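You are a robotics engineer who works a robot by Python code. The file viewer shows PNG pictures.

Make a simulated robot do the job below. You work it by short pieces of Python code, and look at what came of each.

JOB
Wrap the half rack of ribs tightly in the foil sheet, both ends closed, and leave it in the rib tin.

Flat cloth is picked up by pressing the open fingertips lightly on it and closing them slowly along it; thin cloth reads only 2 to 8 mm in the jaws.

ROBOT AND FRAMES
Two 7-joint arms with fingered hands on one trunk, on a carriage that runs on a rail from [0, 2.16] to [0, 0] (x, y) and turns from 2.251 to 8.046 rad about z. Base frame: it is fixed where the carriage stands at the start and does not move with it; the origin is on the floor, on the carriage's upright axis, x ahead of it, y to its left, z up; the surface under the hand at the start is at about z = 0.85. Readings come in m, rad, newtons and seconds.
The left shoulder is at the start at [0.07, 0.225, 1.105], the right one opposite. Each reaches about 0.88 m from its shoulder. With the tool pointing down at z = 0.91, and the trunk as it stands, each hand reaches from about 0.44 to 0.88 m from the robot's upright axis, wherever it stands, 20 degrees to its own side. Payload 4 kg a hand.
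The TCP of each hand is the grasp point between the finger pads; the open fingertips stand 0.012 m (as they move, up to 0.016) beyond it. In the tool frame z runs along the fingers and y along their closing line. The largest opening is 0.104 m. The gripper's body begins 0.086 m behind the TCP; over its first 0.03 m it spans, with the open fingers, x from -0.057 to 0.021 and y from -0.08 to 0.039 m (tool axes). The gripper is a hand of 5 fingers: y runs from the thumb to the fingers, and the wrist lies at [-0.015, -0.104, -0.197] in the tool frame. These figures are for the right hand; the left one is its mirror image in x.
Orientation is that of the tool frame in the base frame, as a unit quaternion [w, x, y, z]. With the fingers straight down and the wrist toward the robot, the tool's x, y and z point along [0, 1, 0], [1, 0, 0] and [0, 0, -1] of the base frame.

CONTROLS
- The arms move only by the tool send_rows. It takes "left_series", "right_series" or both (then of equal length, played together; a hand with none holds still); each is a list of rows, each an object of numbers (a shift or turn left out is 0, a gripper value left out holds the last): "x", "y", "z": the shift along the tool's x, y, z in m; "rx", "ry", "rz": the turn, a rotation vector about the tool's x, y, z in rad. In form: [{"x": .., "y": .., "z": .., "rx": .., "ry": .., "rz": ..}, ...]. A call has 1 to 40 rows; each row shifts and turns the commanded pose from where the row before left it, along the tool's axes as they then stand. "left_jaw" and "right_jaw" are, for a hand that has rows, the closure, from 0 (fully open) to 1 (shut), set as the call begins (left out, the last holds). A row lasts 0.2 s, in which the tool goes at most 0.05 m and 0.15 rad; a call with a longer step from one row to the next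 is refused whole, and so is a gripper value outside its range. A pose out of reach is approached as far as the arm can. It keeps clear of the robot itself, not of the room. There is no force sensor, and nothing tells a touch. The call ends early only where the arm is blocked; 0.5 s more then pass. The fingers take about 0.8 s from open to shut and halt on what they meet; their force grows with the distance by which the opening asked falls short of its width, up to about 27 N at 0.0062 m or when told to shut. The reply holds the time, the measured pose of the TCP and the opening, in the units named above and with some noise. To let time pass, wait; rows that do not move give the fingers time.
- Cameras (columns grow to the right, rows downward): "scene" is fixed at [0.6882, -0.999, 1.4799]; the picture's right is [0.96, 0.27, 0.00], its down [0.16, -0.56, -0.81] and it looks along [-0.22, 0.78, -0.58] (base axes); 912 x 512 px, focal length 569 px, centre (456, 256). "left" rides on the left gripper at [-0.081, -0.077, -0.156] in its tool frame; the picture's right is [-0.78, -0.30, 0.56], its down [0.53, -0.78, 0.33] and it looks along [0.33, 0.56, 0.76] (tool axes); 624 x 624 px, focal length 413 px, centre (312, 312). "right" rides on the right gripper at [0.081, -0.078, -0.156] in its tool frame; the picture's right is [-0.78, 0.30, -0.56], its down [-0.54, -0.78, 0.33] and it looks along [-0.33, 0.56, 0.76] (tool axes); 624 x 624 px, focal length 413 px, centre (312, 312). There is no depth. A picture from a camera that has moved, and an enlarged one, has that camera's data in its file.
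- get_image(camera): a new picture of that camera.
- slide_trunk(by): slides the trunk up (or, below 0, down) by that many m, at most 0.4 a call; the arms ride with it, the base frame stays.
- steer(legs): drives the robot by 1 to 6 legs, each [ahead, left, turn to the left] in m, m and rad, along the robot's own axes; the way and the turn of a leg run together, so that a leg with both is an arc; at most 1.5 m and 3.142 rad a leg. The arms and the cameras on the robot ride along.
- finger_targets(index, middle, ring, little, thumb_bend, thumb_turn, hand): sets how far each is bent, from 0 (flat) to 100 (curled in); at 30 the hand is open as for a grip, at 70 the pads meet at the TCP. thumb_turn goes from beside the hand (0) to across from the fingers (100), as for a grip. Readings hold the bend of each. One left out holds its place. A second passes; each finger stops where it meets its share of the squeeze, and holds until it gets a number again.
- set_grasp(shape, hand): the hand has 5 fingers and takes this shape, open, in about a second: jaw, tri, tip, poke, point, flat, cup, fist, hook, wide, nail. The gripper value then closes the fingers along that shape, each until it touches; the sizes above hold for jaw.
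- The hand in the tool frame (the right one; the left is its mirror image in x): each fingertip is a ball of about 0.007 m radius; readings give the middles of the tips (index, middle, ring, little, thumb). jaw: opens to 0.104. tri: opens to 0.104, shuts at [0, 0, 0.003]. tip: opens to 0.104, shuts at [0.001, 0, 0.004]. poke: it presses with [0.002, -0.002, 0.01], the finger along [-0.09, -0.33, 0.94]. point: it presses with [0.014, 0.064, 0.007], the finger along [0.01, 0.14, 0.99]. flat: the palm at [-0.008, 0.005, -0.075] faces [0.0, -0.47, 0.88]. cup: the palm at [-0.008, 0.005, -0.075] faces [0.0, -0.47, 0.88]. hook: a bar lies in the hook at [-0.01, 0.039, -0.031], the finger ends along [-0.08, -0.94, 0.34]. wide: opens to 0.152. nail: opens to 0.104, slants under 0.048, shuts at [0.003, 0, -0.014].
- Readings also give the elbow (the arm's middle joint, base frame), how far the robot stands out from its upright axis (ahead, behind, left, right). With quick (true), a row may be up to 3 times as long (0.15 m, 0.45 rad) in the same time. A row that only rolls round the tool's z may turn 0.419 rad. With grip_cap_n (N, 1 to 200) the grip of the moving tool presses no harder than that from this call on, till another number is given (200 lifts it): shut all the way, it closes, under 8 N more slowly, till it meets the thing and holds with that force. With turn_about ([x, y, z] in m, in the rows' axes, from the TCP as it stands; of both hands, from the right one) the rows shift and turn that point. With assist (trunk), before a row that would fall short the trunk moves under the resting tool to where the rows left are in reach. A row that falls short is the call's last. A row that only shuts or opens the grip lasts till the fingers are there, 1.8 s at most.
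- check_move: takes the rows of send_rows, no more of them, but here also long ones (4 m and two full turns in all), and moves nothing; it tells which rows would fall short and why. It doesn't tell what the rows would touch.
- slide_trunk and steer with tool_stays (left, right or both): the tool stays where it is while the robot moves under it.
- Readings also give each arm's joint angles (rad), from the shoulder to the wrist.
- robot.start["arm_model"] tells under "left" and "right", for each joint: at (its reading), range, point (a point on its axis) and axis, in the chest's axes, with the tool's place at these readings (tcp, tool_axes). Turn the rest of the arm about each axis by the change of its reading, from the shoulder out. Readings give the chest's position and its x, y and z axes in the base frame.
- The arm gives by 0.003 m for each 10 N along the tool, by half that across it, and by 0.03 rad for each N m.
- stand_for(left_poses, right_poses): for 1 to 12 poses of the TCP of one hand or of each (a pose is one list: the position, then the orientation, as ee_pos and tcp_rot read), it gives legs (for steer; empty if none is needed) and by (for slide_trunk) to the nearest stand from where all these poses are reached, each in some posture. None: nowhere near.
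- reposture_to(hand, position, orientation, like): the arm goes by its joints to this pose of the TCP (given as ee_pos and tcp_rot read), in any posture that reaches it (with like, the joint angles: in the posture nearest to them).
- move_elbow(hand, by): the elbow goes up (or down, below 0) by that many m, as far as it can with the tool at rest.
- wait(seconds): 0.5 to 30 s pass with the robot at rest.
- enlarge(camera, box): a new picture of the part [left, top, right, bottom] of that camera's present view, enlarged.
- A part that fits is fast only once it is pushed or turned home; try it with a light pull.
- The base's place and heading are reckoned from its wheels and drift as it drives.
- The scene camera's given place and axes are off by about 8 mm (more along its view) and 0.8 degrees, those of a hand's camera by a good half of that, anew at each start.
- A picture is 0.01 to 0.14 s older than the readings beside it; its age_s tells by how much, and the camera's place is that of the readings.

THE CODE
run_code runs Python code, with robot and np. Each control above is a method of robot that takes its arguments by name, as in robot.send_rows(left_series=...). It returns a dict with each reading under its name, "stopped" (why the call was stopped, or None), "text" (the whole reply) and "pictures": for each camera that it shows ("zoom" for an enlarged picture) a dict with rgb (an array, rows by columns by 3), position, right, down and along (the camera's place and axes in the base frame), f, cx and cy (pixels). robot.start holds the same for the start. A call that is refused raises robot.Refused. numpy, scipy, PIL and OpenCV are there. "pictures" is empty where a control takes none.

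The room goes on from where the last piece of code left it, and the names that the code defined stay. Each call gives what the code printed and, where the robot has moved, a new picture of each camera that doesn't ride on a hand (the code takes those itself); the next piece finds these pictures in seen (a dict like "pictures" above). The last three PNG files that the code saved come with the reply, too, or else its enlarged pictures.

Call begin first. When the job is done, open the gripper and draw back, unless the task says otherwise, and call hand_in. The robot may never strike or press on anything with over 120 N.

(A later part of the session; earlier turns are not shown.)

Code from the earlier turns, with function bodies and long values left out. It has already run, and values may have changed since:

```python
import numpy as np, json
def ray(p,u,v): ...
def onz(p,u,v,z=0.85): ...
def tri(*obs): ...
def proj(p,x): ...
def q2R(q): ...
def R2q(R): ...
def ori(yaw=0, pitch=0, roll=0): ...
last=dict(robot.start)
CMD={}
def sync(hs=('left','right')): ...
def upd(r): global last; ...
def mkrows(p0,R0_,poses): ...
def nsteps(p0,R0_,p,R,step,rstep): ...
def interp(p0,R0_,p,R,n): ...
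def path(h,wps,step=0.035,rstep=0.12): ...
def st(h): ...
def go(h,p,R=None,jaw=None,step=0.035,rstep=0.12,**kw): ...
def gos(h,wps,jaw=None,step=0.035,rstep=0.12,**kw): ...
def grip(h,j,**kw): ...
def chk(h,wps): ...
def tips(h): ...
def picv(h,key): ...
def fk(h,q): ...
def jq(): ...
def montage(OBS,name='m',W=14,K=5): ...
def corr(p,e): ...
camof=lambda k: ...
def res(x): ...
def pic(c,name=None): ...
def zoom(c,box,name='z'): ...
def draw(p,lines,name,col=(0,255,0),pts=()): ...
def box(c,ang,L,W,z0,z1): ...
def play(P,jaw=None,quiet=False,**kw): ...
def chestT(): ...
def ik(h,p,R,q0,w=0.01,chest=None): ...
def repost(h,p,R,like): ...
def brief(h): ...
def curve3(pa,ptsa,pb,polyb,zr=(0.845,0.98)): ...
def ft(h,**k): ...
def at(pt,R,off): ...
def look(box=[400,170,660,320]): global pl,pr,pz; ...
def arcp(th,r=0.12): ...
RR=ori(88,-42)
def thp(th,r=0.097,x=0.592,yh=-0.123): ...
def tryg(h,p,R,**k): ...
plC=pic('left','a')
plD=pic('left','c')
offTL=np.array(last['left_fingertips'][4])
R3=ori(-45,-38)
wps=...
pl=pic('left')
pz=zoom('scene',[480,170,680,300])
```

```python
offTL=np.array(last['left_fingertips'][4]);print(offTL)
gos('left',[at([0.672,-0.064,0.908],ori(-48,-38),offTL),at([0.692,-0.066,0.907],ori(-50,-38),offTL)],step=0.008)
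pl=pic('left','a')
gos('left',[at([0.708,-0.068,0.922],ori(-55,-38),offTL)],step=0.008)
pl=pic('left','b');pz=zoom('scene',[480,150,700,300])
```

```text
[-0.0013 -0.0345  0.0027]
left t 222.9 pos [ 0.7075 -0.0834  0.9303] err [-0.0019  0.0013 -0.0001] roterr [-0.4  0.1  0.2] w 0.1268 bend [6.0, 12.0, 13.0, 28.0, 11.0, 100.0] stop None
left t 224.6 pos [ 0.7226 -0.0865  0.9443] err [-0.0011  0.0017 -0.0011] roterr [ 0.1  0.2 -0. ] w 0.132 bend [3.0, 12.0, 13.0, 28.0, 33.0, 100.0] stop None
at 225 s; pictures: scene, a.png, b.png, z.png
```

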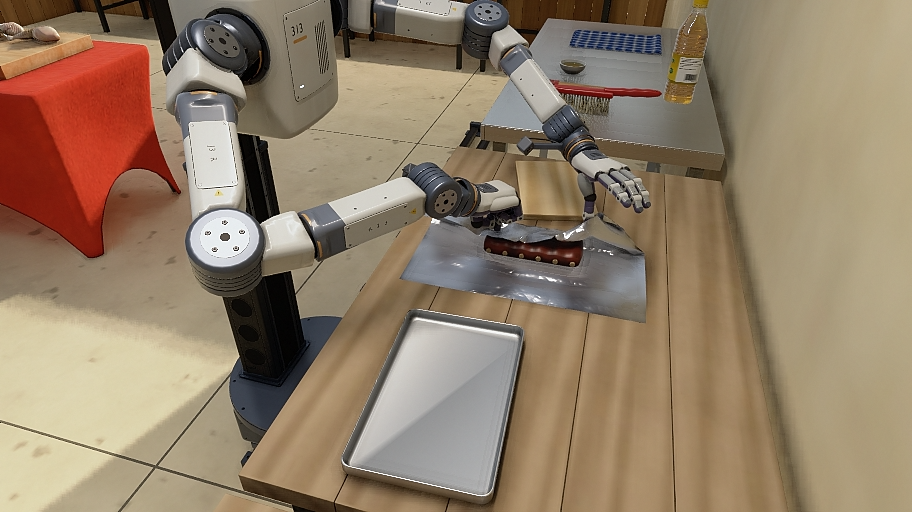

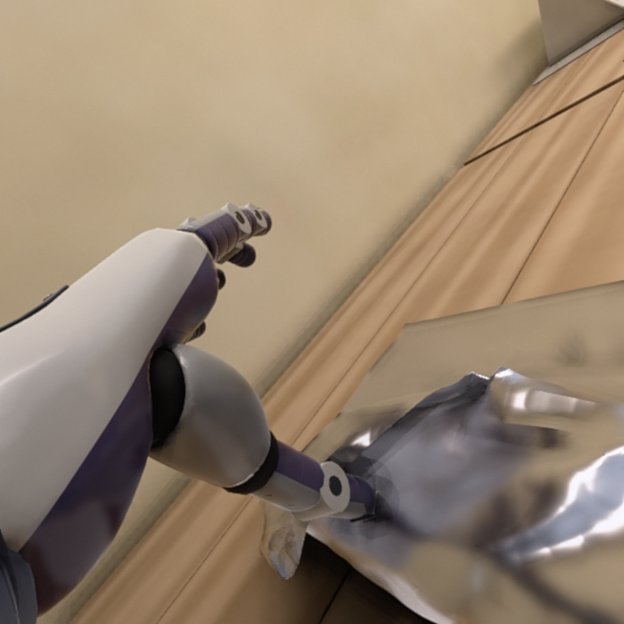

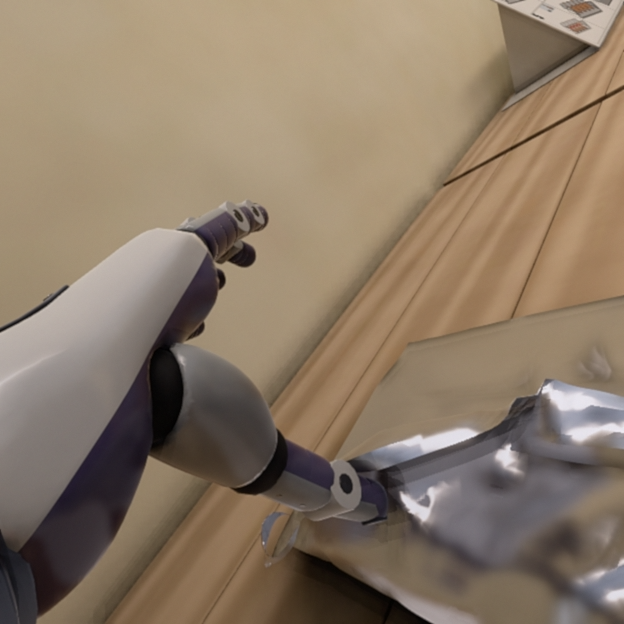

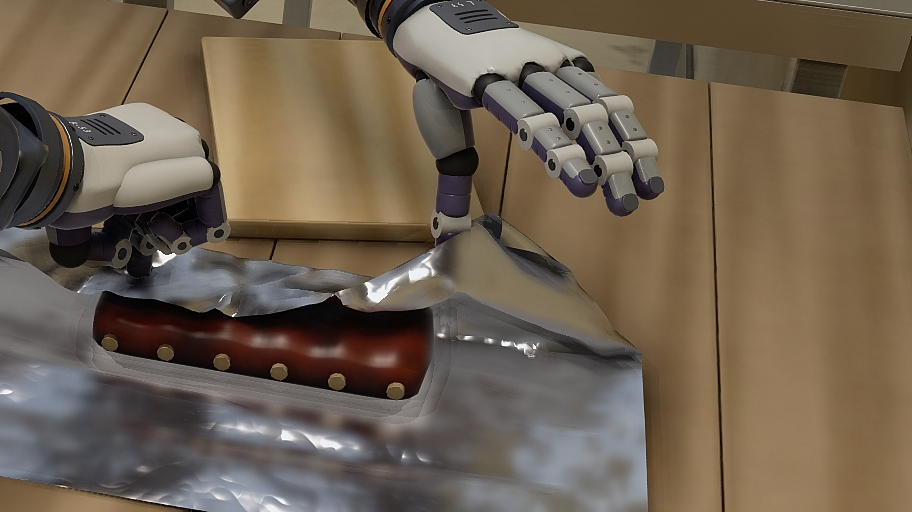

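```python
print(tips('left'));jq()
gos('left',[at([0.735,-0.066,0.93],ori(-55,-38),offTL),at([0.755,-0.075,0.93],ori(-58,-38),offTL)],step=0.008);print(tips('left')[4])
pl=pic('left','a');pz=zoom('scene',[480,150,700,300],'b')
```

```text
[[ 0.7485 -0.1433  1.0178]
 [ 0.7684 -0.134   1.0061]
 [ 0.7807 -0.1149  1.0054]
 [ 0.7806 -0.0871  0.9957]
 [ 0.6949 -0.0585  0.9103]]
left [1.454, 0.246, -1.932, 1.058, 0.815, 0.192, 0.799] elbow [0.3992, 0.2895, 1.1541]
right [0.723, 0.86, -1.005, 1.92, 1.148, -0.588, -0.124] elbow [0.2318, -0.4712, 1.0331]
chest [-0.0008, -0.0002, 1.2017] [-0.0005, -0.0031, -0.006]
left t 228.5 pos [ 0.7699 -0.0952  0.9521] err [ 0.0003  0.0008 -0.0013] roterr [ 0.2 -0.3  0.3] w 0.1328 bend [3.0, 12.0, 13.0, 25.0, 33.0, 100.0] stop None
[ 0.7384 -0.0663  0.9173]
at 229 s; pictures: scene, a.png, b.png
```

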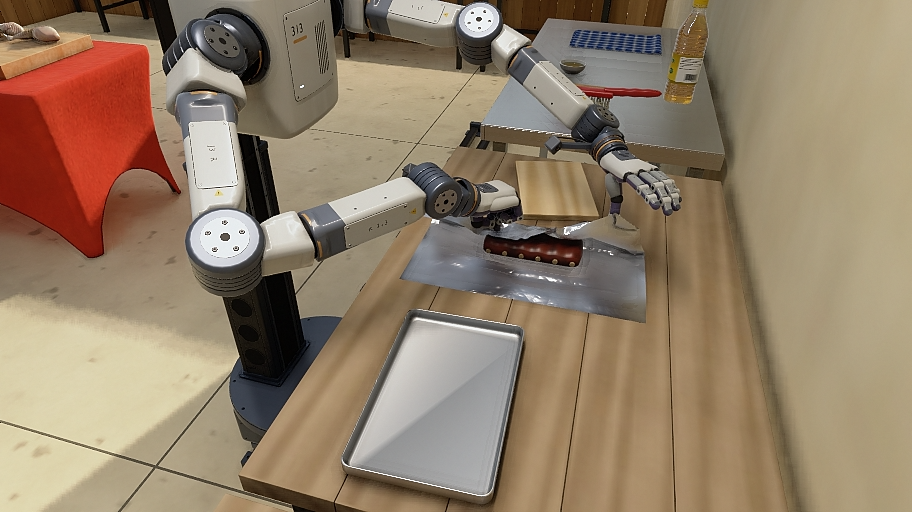

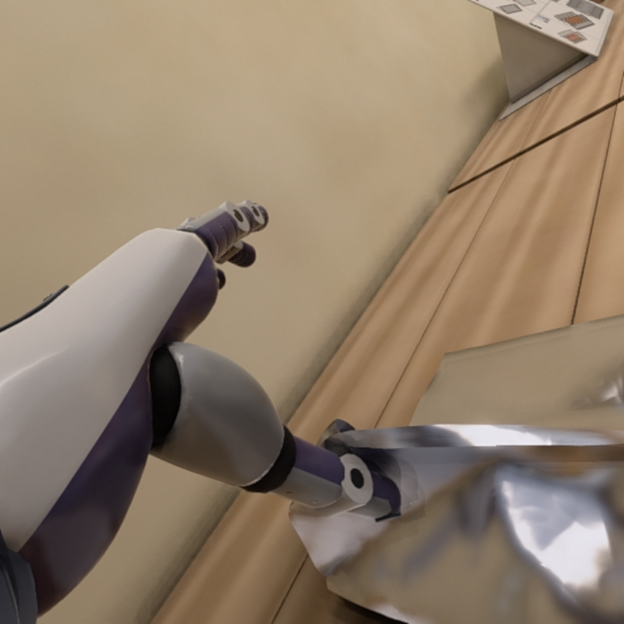

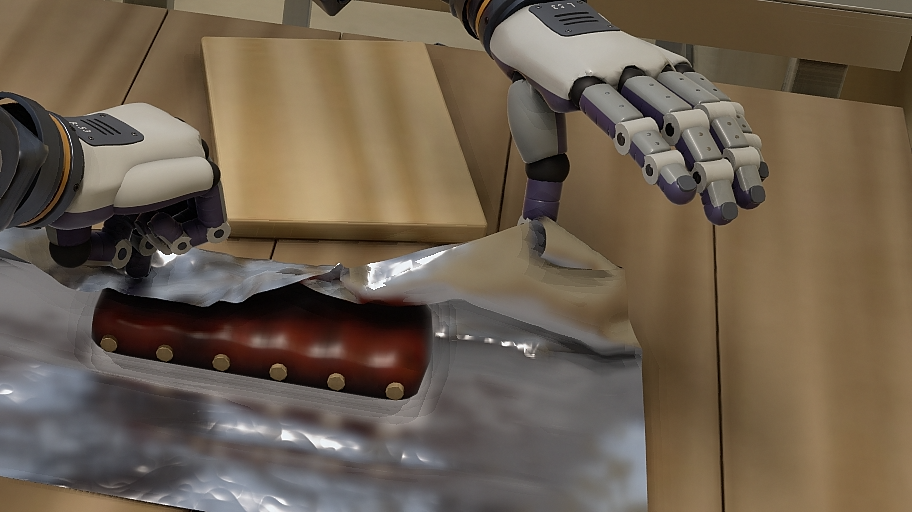

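```python
offTL=np.array(last['left_fingertips'][4]);print(offTL)
R4=ori(-58,-38)
wps=[at([0.755,-0.085,0.915],R4,offTL),at([0.765,-0.105,0.90],R4,offTL),at([0.768,-0.112,0.875],R4,offTL)]
r=chk('left',wps)
gos('left',wps[:2],step=0.008);print(tips('left')[4])
pl=pic('left','a');pz=zoom('scene',[480,150,700,300],'b')
```

```text
[-0.0116 -0.0538  0.0023]
left hand would fall short: row 2, 3 (row 2: the arm is stretched; short by 0.025 m and 0.0 rad; the last pose is in reach with the trunk moved by -0.15 m; with assist the robot looks for a place from which the rows are in reach)
left fingertips at the last pose, as now bent (base frame): [[0.822, -0.197, 0.981], [0.843, -0.189, 0.969], [0.855, -0.172, 0.97], [0.859, -0.144, 0.969], [0.769, -0.111, 0.873]]
NOTE ['left hand out of reach, approached as far as the arm can: row 5 (row 5: the arm is stretched; short by 0.006 m and 0.0 rad)']
STOPPED None
left t 230.3 pos [ 0.7862 -0.113   0.9482] err [-0.0104  0.0206  0.0133] roterr [ 0.2 -0.2  0.1] w 0.1328 bend [3.0, 12.0, 13.0, 14.0, 32.0, 100.0] stop None
Traceback (most recent call last):
  File "code66", line 6, in <module>
    gos('left',wps[:2],step=0.008);print(tips('left')[4])
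    ~~~^^^^^^^^^^^^^^^^^^^^^^^^^^^
  File "code3", line 69, in gos
    return play({h:path(h,wps,step,rstep)},None if jaw is None else {h:jaw},**kw)
  File "code12", line 17, in play
    sync(list(P)); raise RuntimeError('stopped')
                   ^^^^^^^^^^^^^^^^^^^^^^^^^^^^^
RuntimeError: stopped
at 230 s; pictures: scene
```

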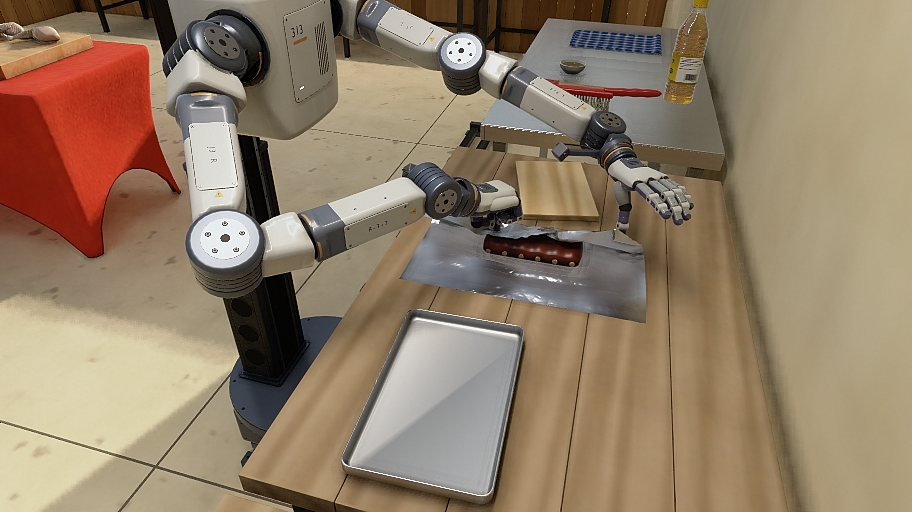

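```python
T=tips('left')[4];print(T)
R4=ori(-36,-38)
wps=[at(T,ori(-45,-38),offTL),at([0.763,-0.102,0.903],R4,offTL),at([0.768,-0.112,0.875],R4,offTL)]
r=chk('left',wps)
if 'every row' in r['text']:
    gos('left',wps[:2],step=0.008,rstep=0.06);print(tips('left')[4])
pl=pic('left','a');pz=zoom('scene',[480,150,700,300],'b')
```

```text
[ 0.7547 -0.0842  0.9134]
every row is in reach
left fingertips at the last pose, as now bent (base frame): [[0.85, -0.172, 0.983], [0.866, -0.157, 0.971], [0.871, -0.136, 0.972], [0.865, -0.108, 0.975], [0.769, -0.113, 0.874]]
left t 236.2 pos [ 0.8007 -0.1171  0.9375] err [-0.0023 -0.0004 -0.0004] roterr [-0.3  0.  -0. ] w 0.1328 bend [3.0, 12.0, 13.0, 14.0, 32.0, 100.0] stop None
[ 0.7609 -0.1025  0.9024]
at 237 s; pictures: scene, a.png, b.png
```

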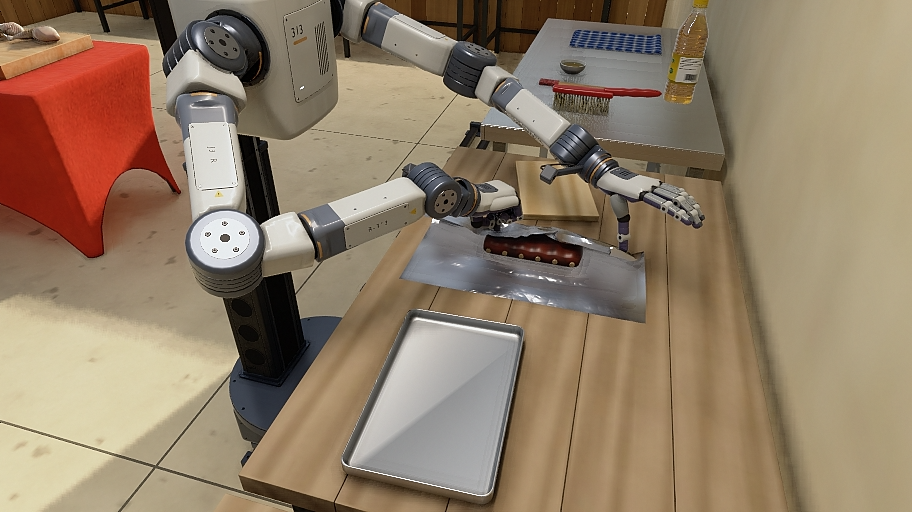

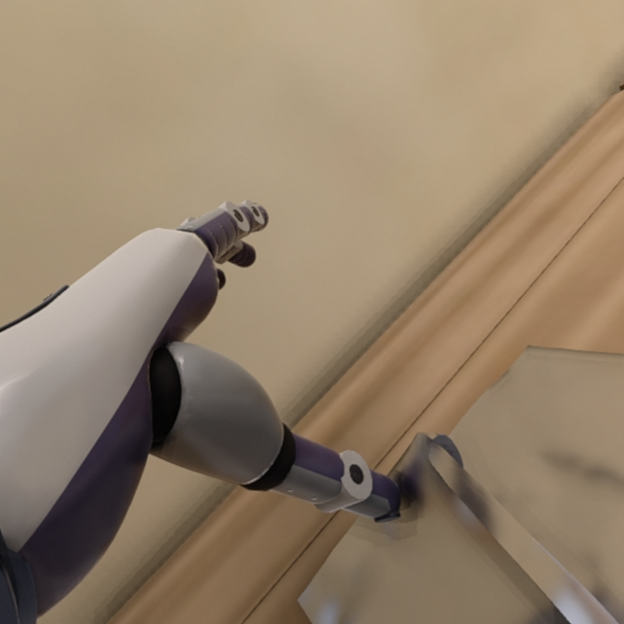

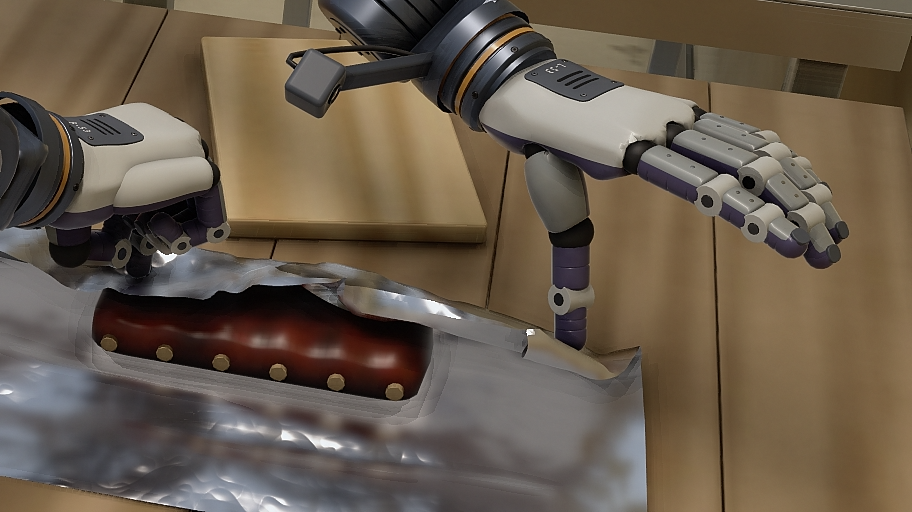

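```python
gos('left',[at([0.763,-0.102,0.88],R4,offTL),at([0.763,-0.102,0.864],R4,offTL)],step=0.008);print(tips('left')[4])
upd(robot.wait(seconds=2))
pl=pic('left','a');pz=zoom('scene',[480,170,700,320],'b')
gos('left',[at([0.755,-0.095,0.90],R4,offTL),at([0.745,-0.08,0.95],R4,offTL)],step=0.012);print(tips('left')[4])
pz=zoom('scene',[480,170,700,320],'c')
```

```text
left t 242.5 pos [ 0.8033 -0.1164  0.8992] err [0.0003 0.0003 0.0003] roterr [-0.3 -0.   0.1] w 0.1328 bend [3.0, 12.0, 13.0, 14.0, 32.0, 100.0] stop None
[ 0.7635 -0.1017  0.8641]
left t 247.9 pos [ 0.7835 -0.0945  0.9854] err [-0.0015  0.0002  0.0005] roterr [-0.4 -0.  -0. ] w 0.1328 bend [3.0, 12.0, 13.0, 14.0, 32.0, 100.0] stop None
[ 0.7437 -0.0799  0.9502]
at 248 s; pictures: scene, a.png, b.png, c.png
```

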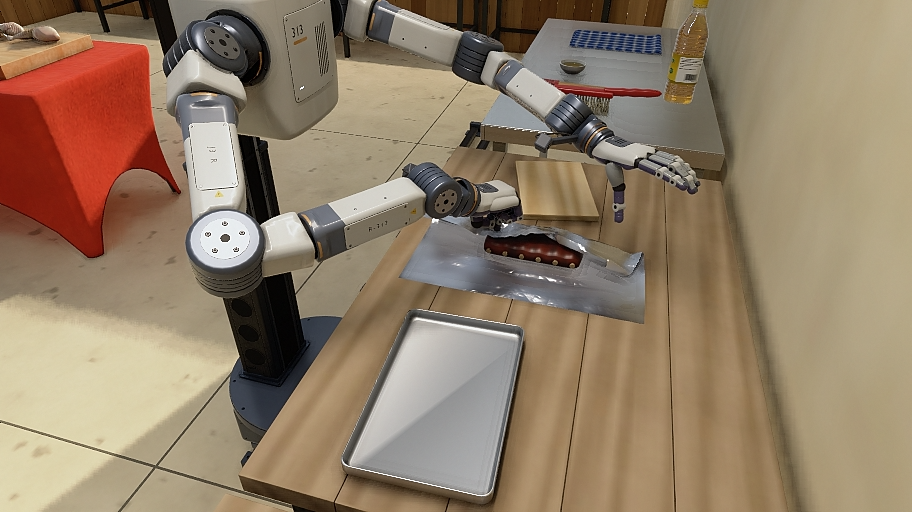

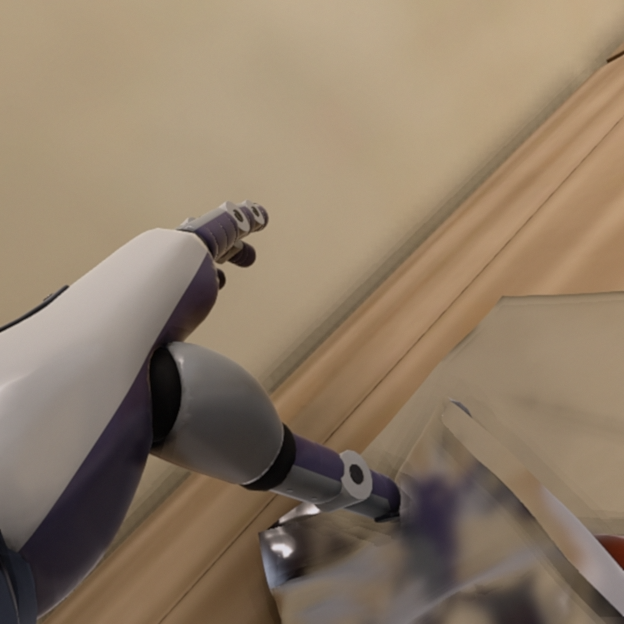

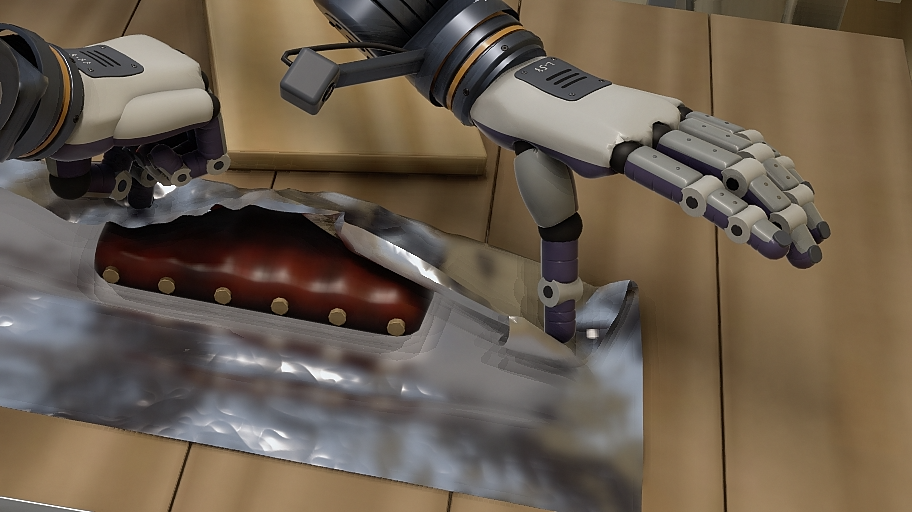

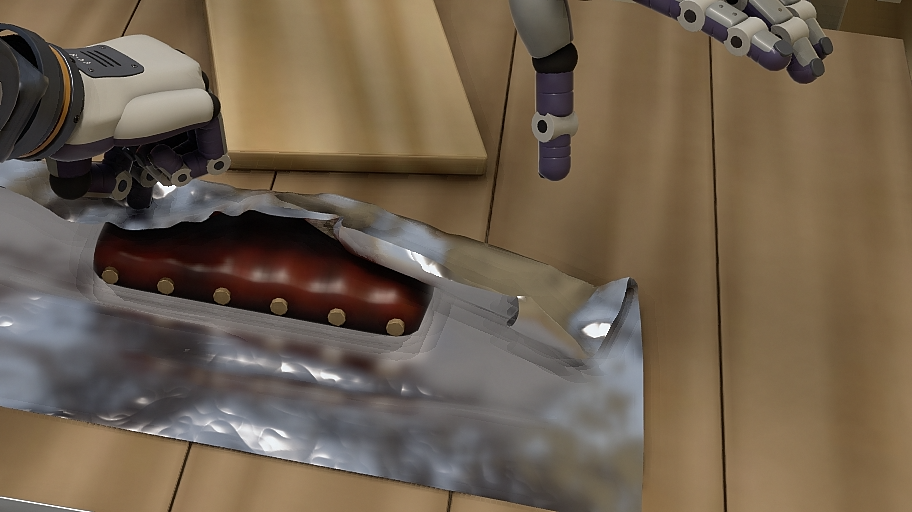

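```python
gos('left',[([0.74,-0.03,1.03],ori(-50,-15)),([0.68,0.0,1.06],ori(-70,5))],quiet=True)
upd(robot.set_grasp(shape='jaw',hand='left'));jq()
plD=pic('left','a');pz=zoom('scene',[390,170,680,340],'b');pr=pic('right')
```

```text
left [1.724, 0.208, -1.695, 0.909, 2.046, -1.107, -0.599] elbow [0.4004, 0.2761, 1.2572]
right [0.714, 0.857, -1.004, 1.915, 1.148, -0.585, -0.133] elbow [0.2338, -0.4685, 1.037]
chest [0.0, 0.0001, 1.206] [-0.0005, -0.0031, -0.006]
at 257 s; pictures: scene, a.png, b.png, right.png
```

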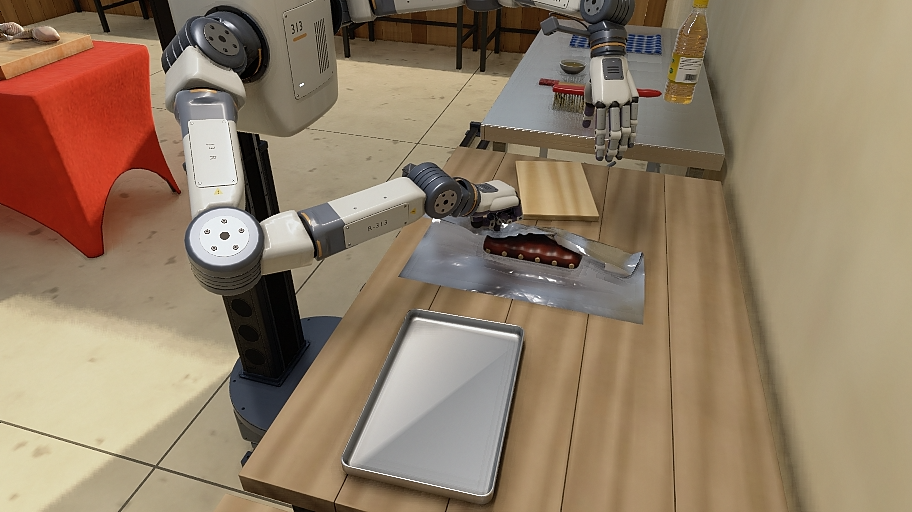

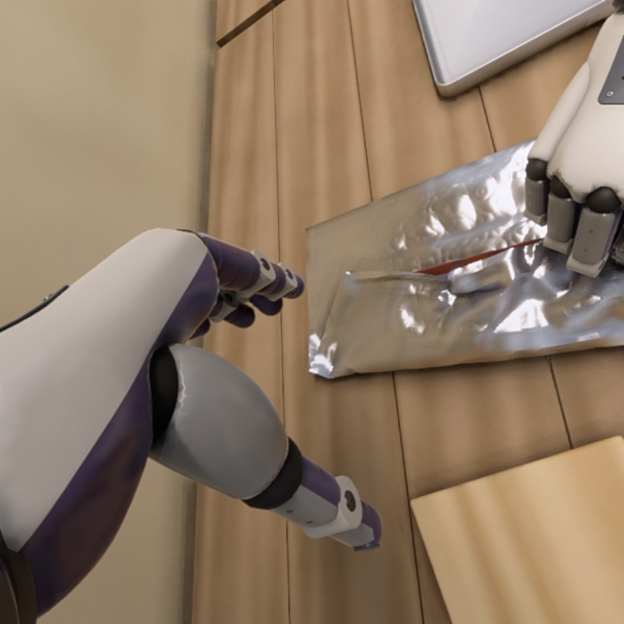

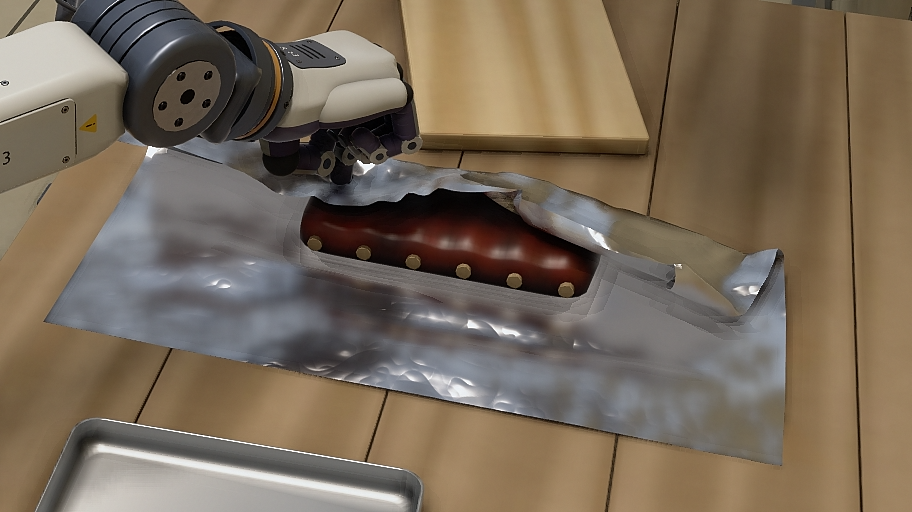

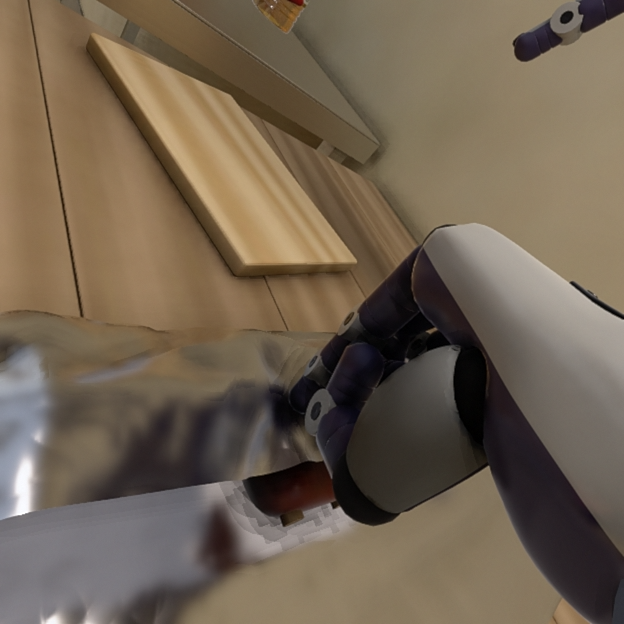

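```python
brief('right');print(tips('right')[0])
print(onz(pz,45,321),onz(pz,780,464),onz(pz,314,244,0.867),onz(pz,566,289,0.867))
p0,R0_=CMD['right']
r=chk('right',[(p0+[-0.066,0,0],R0_)])
go('right',p0+[-0.066,0,0.001],R0_,step=0.008);print(tips('right')[0])
plD=pic('left','a');pz=zoom('scene',[340,170,660,350],'b')
```

```text
cmd [ 0.534  -0.0831  0.8928] err [-0.001  -0.0016  0.0026] rot [-0.2  0.  -0. ] w 0.0 tipz [0.8925 0.9382 0.9448 0.9492 0.9323] [74.0, 93.0, 95.0, 96.0, 100.0, 100.0]
[ 0.5263 -0.0878  0.8925]
[ 0.3785 -0.2318  0.85  ] [ 0.8071 -0.2386  0.85  ] [ 0.5205 -0.1307  0.867 ] [ 0.6774 -0.1336  0.867 ]
every row is in reach
right fingertips at the last pose, as now bent (base frame): [[0.461, -0.087, 0.891], [0.463, -0.107, 0.935], [0.472, -0.121, 0.942], [0.48, -0.131, 0.947], [0.452, -0.096, 0.93]]
right t 262.7 pos [ 0.4686 -0.0843  0.8958] err [ 0.0006 -0.0012  0.002 ] roterr [-0.3 -0.1 -0.1] w 0.0 bend [74.0, 93.0, 95.0, 96.0, 100.0, 100.0] stop None
[ 0.461  -0.0884  0.8926]
at 263 s; pictures: scene, a.png, b.png
```

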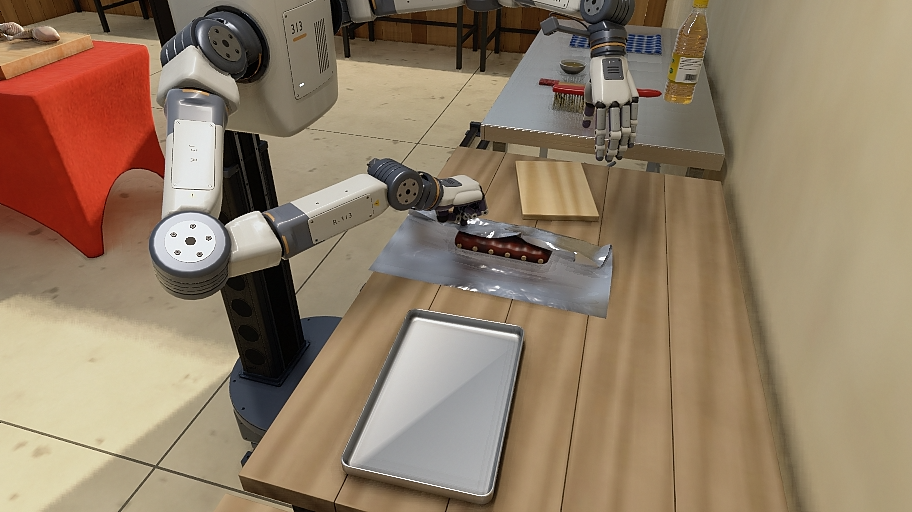

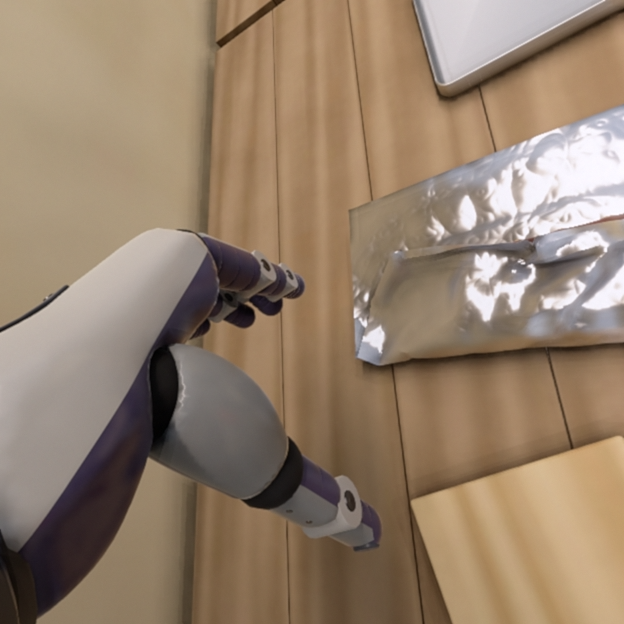

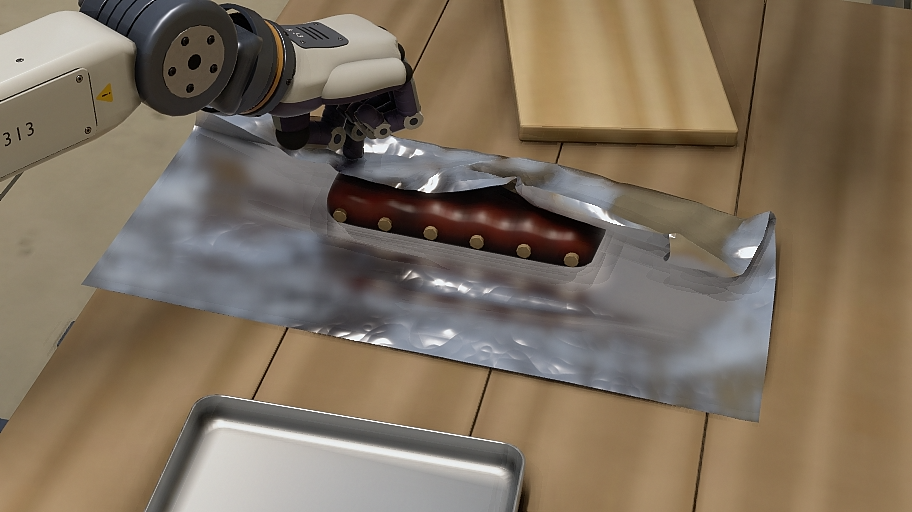

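```python
p0,R0_=CMD['right']
go('right',p0+[0,0,0.025],R0_,step=0.008,quiet=True)
pz=zoom('scene',[340,170,660,350],'a')
go('right',p0+[0,0,0.06],R0_,step=0.012,quiet=True)
pz=zoom('scene',[340,150,660,330],'b');pr=pic('right')
```

```text
at 269 s; pictures: scene, a.png, b.png, right.png
```

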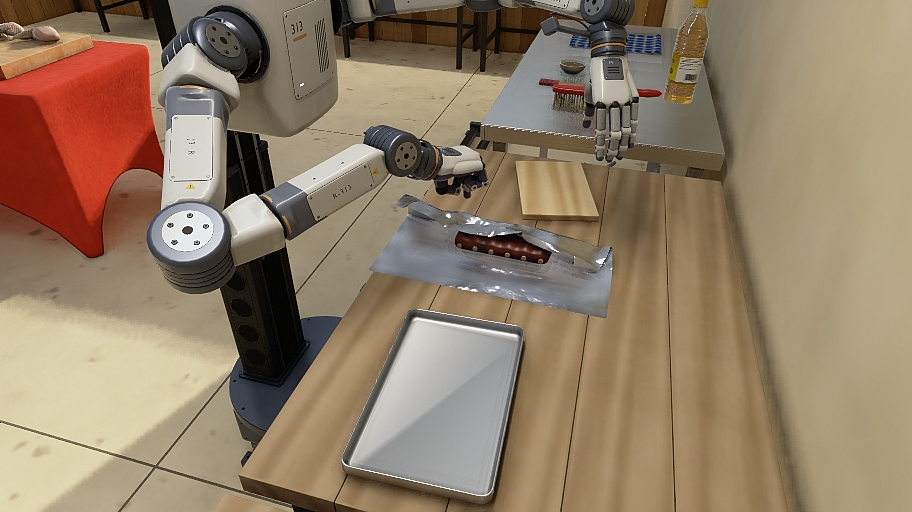

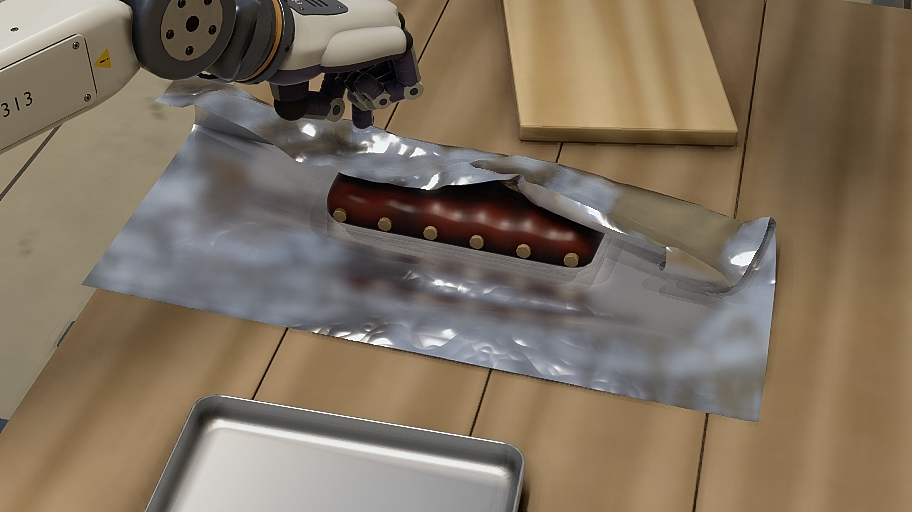

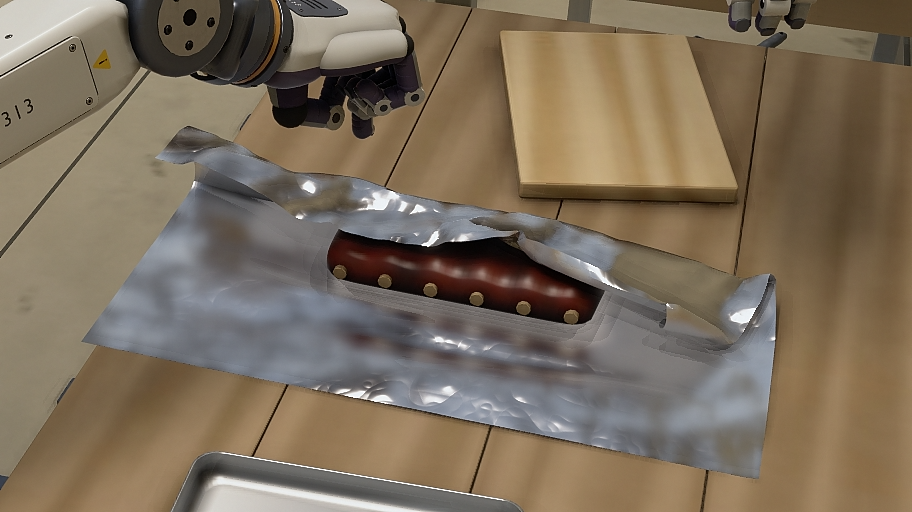

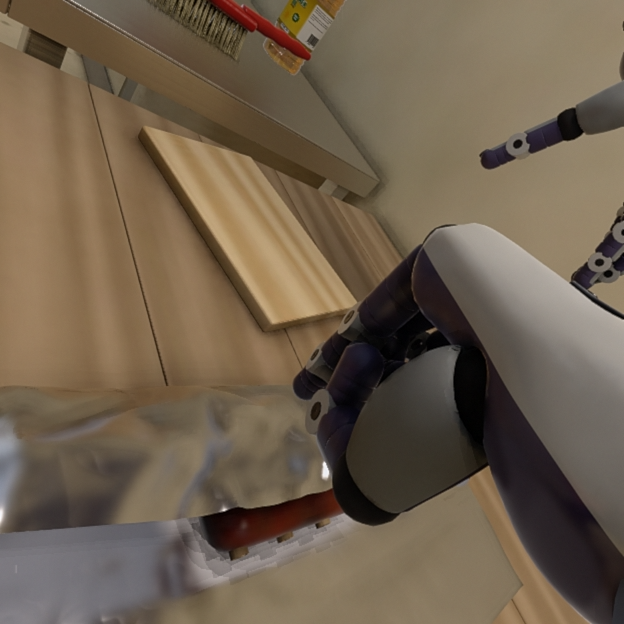

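```python
print(onz(pz,83,341,0.851),onz(pz,758,478,0.851),onz(pz,96,288+56),onz(pz,0,487))
go('right',[0.44,-0.24,0.99],ori(70,-25),quiet=True)
upd(robot.set_grasp(shape='jaw',hand='right'));grip('right',0.5);offT=np.array(last['right_fingertips'][4])
R5=ori(72,-40)
wps=[at([0.32,-0.28,0.90],R5,offT),at([0.308,-0.265,0.838],R5,offT),at([0.317,-0.222,0.838],R5,offT),at([0.32,-0.218,0.863],R5,offT),at([0.53,-0.21,0.863],RR,offT)]
r=chk('right',wps)
if 'every row' in r['text']:
    go('right',*wps[0],quiet=True);go('right',*wps[1],step=0.015);print(tips('right'));jq()
pr=pic('right');pz=zoom('scene',[300,190,560,340],'b')
```

```text
[ 0.3198 -0.2295  0.851 ] [ 0.7485 -0.2416  0.851 ] [ 0.3284 -0.2289  0.85  ] [ 0.3279 -0.3718  0.85  ]
right t 273.1 pos [ 0.4374 -0.2426  0.9888] err [-0.0026 -0.0026 -0.0012] roterr [0.1 0.  0.2] w 0.0482 bend [52.0, 51.0, 50.0, 50.0, 53.0, 100.0] stop None
every row is in reach
right fingertips at the last pose, as now bent (base frame): [[0.524, -0.167, 0.902], [0.541, -0.167, 0.903], [0.557, -0.168, 0.907], [0.573, -0.176, 0.918], [0.529, -0.213, 0.863]]
right t 277.1 pos [ 0.3141 -0.2486  0.8584] err [ 0.0002 -0.0023 -0.0006] roterr [ 0.1 -0.  -0.1] w 0.0522 bend [50.0, 50.0, 50.0, 50.0, 50.0, 100.0] stop None
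[[ 0.3164 -0.2209  0.8768]
 [ 0.3332 -0.2256  0.8768]
 [ 0.3494 -0.2319  0.8794]
 [ 0.3614 -0.2425  0.8908]
 [ 0.3065 -0.2713  0.8345]]
left [1.724, 0.206, -1.695, 0.908, 2.046, -1.107, -0.599] elbow [0.4023, 0.2767, 1.2529]
right [-0.569, 0.675, 0.325, 1.976, 2.089, -1.237, -1.553] elbow [-0.057, -0.4428, 0.9758]
chest [-0.0005, -0.0003, 1.2058] [-0.0005, -0.0031, -0.006]
at 277 s; pictures: scene, right.png, b.png
```

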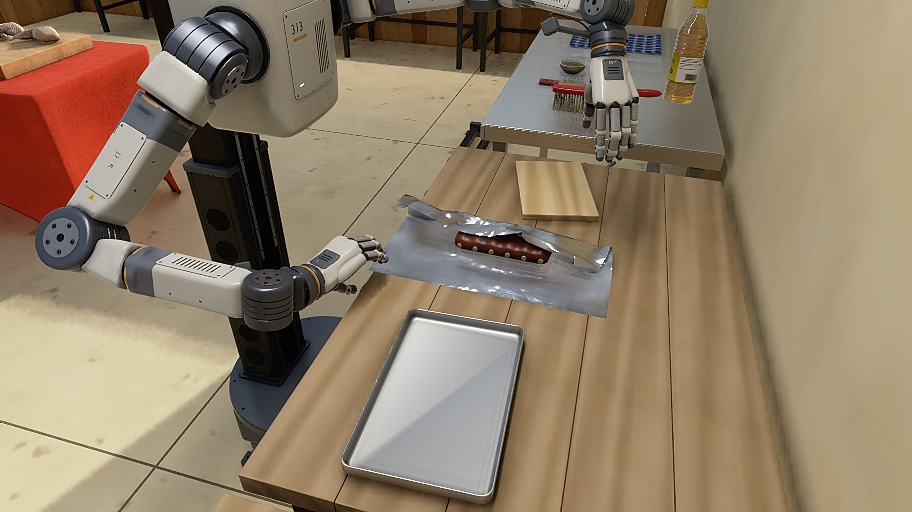

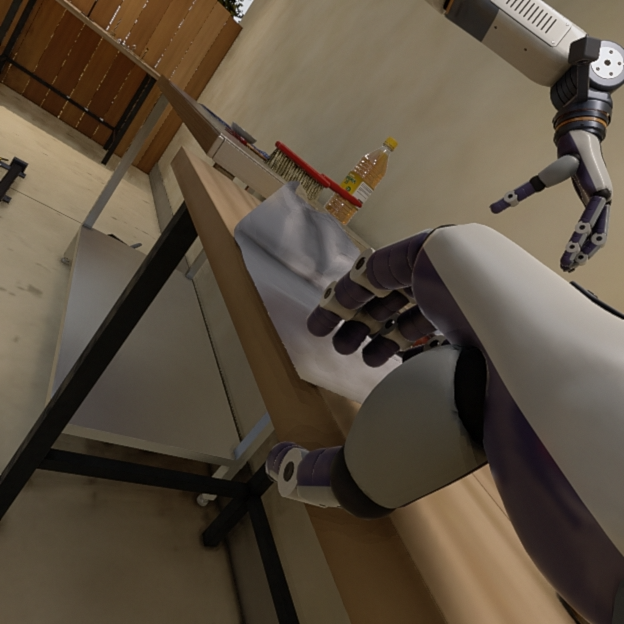

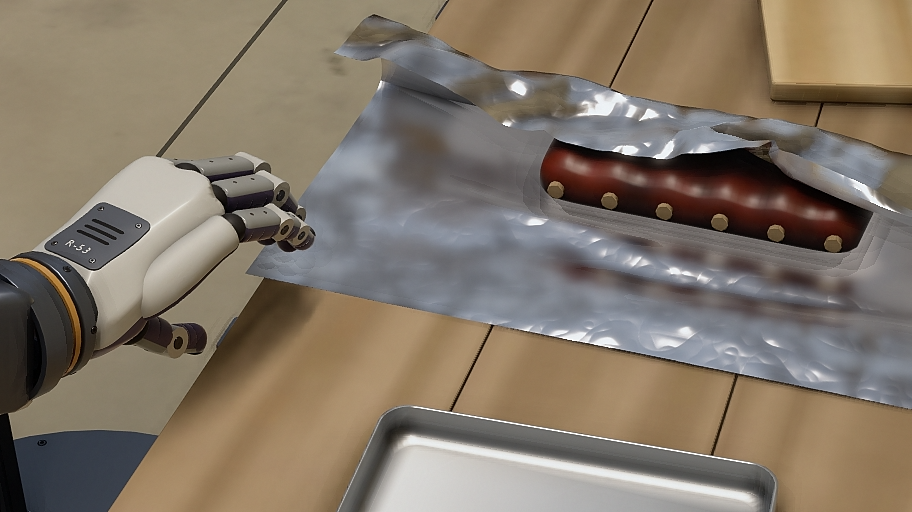

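```python
print(onz(pr,301,377,0.851),onz(pr,322,391),onz(pr,395,520),tri((pr,301,377),(pz,246,272)),onz(pz,264,276))
offT=np.array(last['right_fingertips'][4]);print(offT)
gos('right',[at([0.318,-0.235,0.836],R5,offT),at([0.3205,-0.218,0.838],R5,offT)],step=0.008);print(tips('right')[4])
pr=pic('right','a')
gos('right',[at([0.3215,-0.216,0.853],R5,offT),at([0.326,-0.214,0.862],R5,offT)],step=0.004);print(tips('right')[4])
pr=pic('right','b');pz=zoom('scene',[320,220,480,310],'c')
```

```text
[ 0.3217 -0.2312  0.851 ] [ 0.336  -0.2348  0.85  ] [ 0.3356 -0.3076  0.85  ] (array([ 0.3202, -0.2321,  0.8524]), [0.0008, 0.0008]) [ 0.3289 -0.2285  0.85  ]
[ 0.0003 -0.0337  0.0029]
right t 279.3 pos [ 0.3266 -0.1972  0.8629] err [-0.0016 -0.0019  0.001 ] roterr [ 0.2 -0.  -0.2] w 0.0522 bend [50.0, 50.0, 50.0, 50.0, 50.0, 100.0] stop None
[ 0.319  -0.22    0.8391]
right t 281.0 pos [ 0.3314 -0.193   0.8858] err [-0.0023 -0.0017 -0.0001] roterr [ 0.2 -0.1 -0. ] w 0.0522 bend [50.0, 50.0, 50.0, 50.0, 50.0, 100.0] stop None
[ 0.3237 -0.2158  0.862 ]
at 281 s; pictures: scene, a.png, b.png, c.png
```

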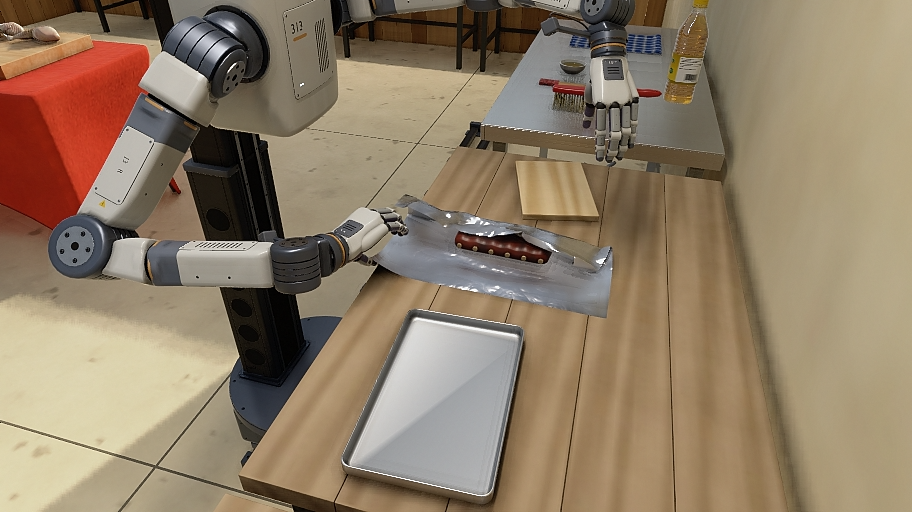

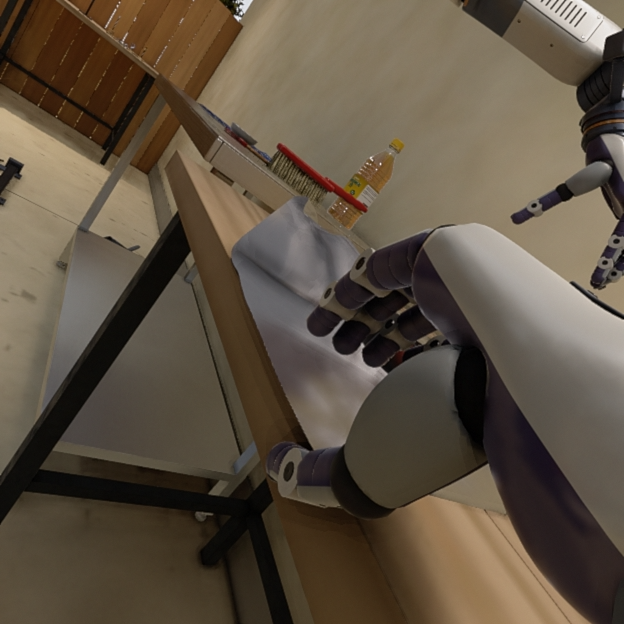

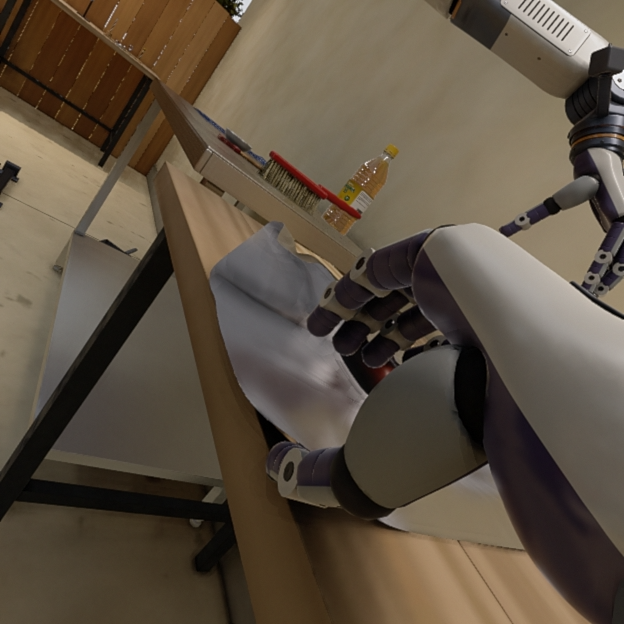

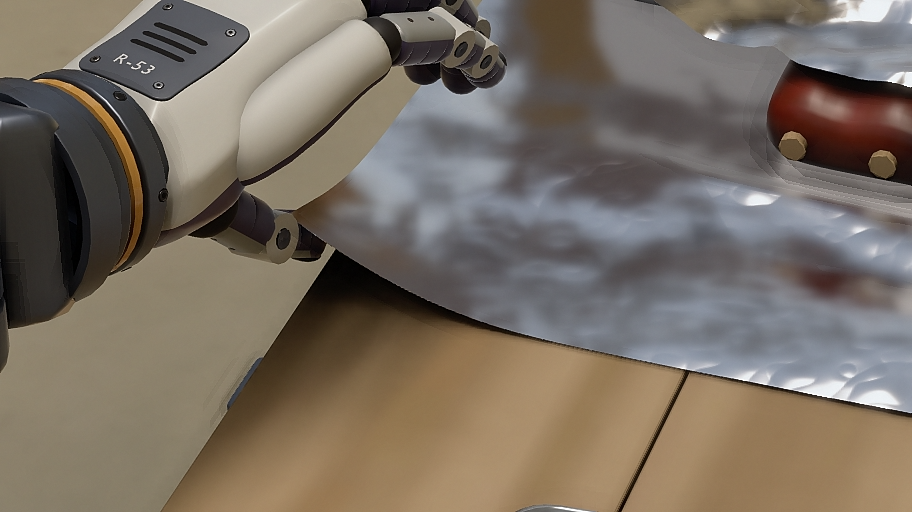

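```python
gos('right',[at([0.345,-0.215,0.864],R5,offT),at([0.42,-0.216,0.864],ori(80,-41),offT),at([0.535,-0.213,0.864],RR,offT)],step=0.012);print(tips('right')[4])
go('left',[0.45,0.02,1.03],ori(-85,0),jaw=0.5,quiet=True)
pl=pic('left');pr=pic('right');pz=zoom('scene',[340,150,660,330],'b')
```

```text
right t 285.0 pos [ 0.5347 -0.1918  0.8889] err [-0.0014 -0.0019  0.0002] roterr [-0.5 -0.2 -0.1] w 0.0522 bend [50.0, 50.0, 50.0, 50.0, 50.0, 100.0] stop None
[ 0.5337 -0.2147  0.864 ]
at 287 s; pictures: scene, left.png, right.png, b.png
```

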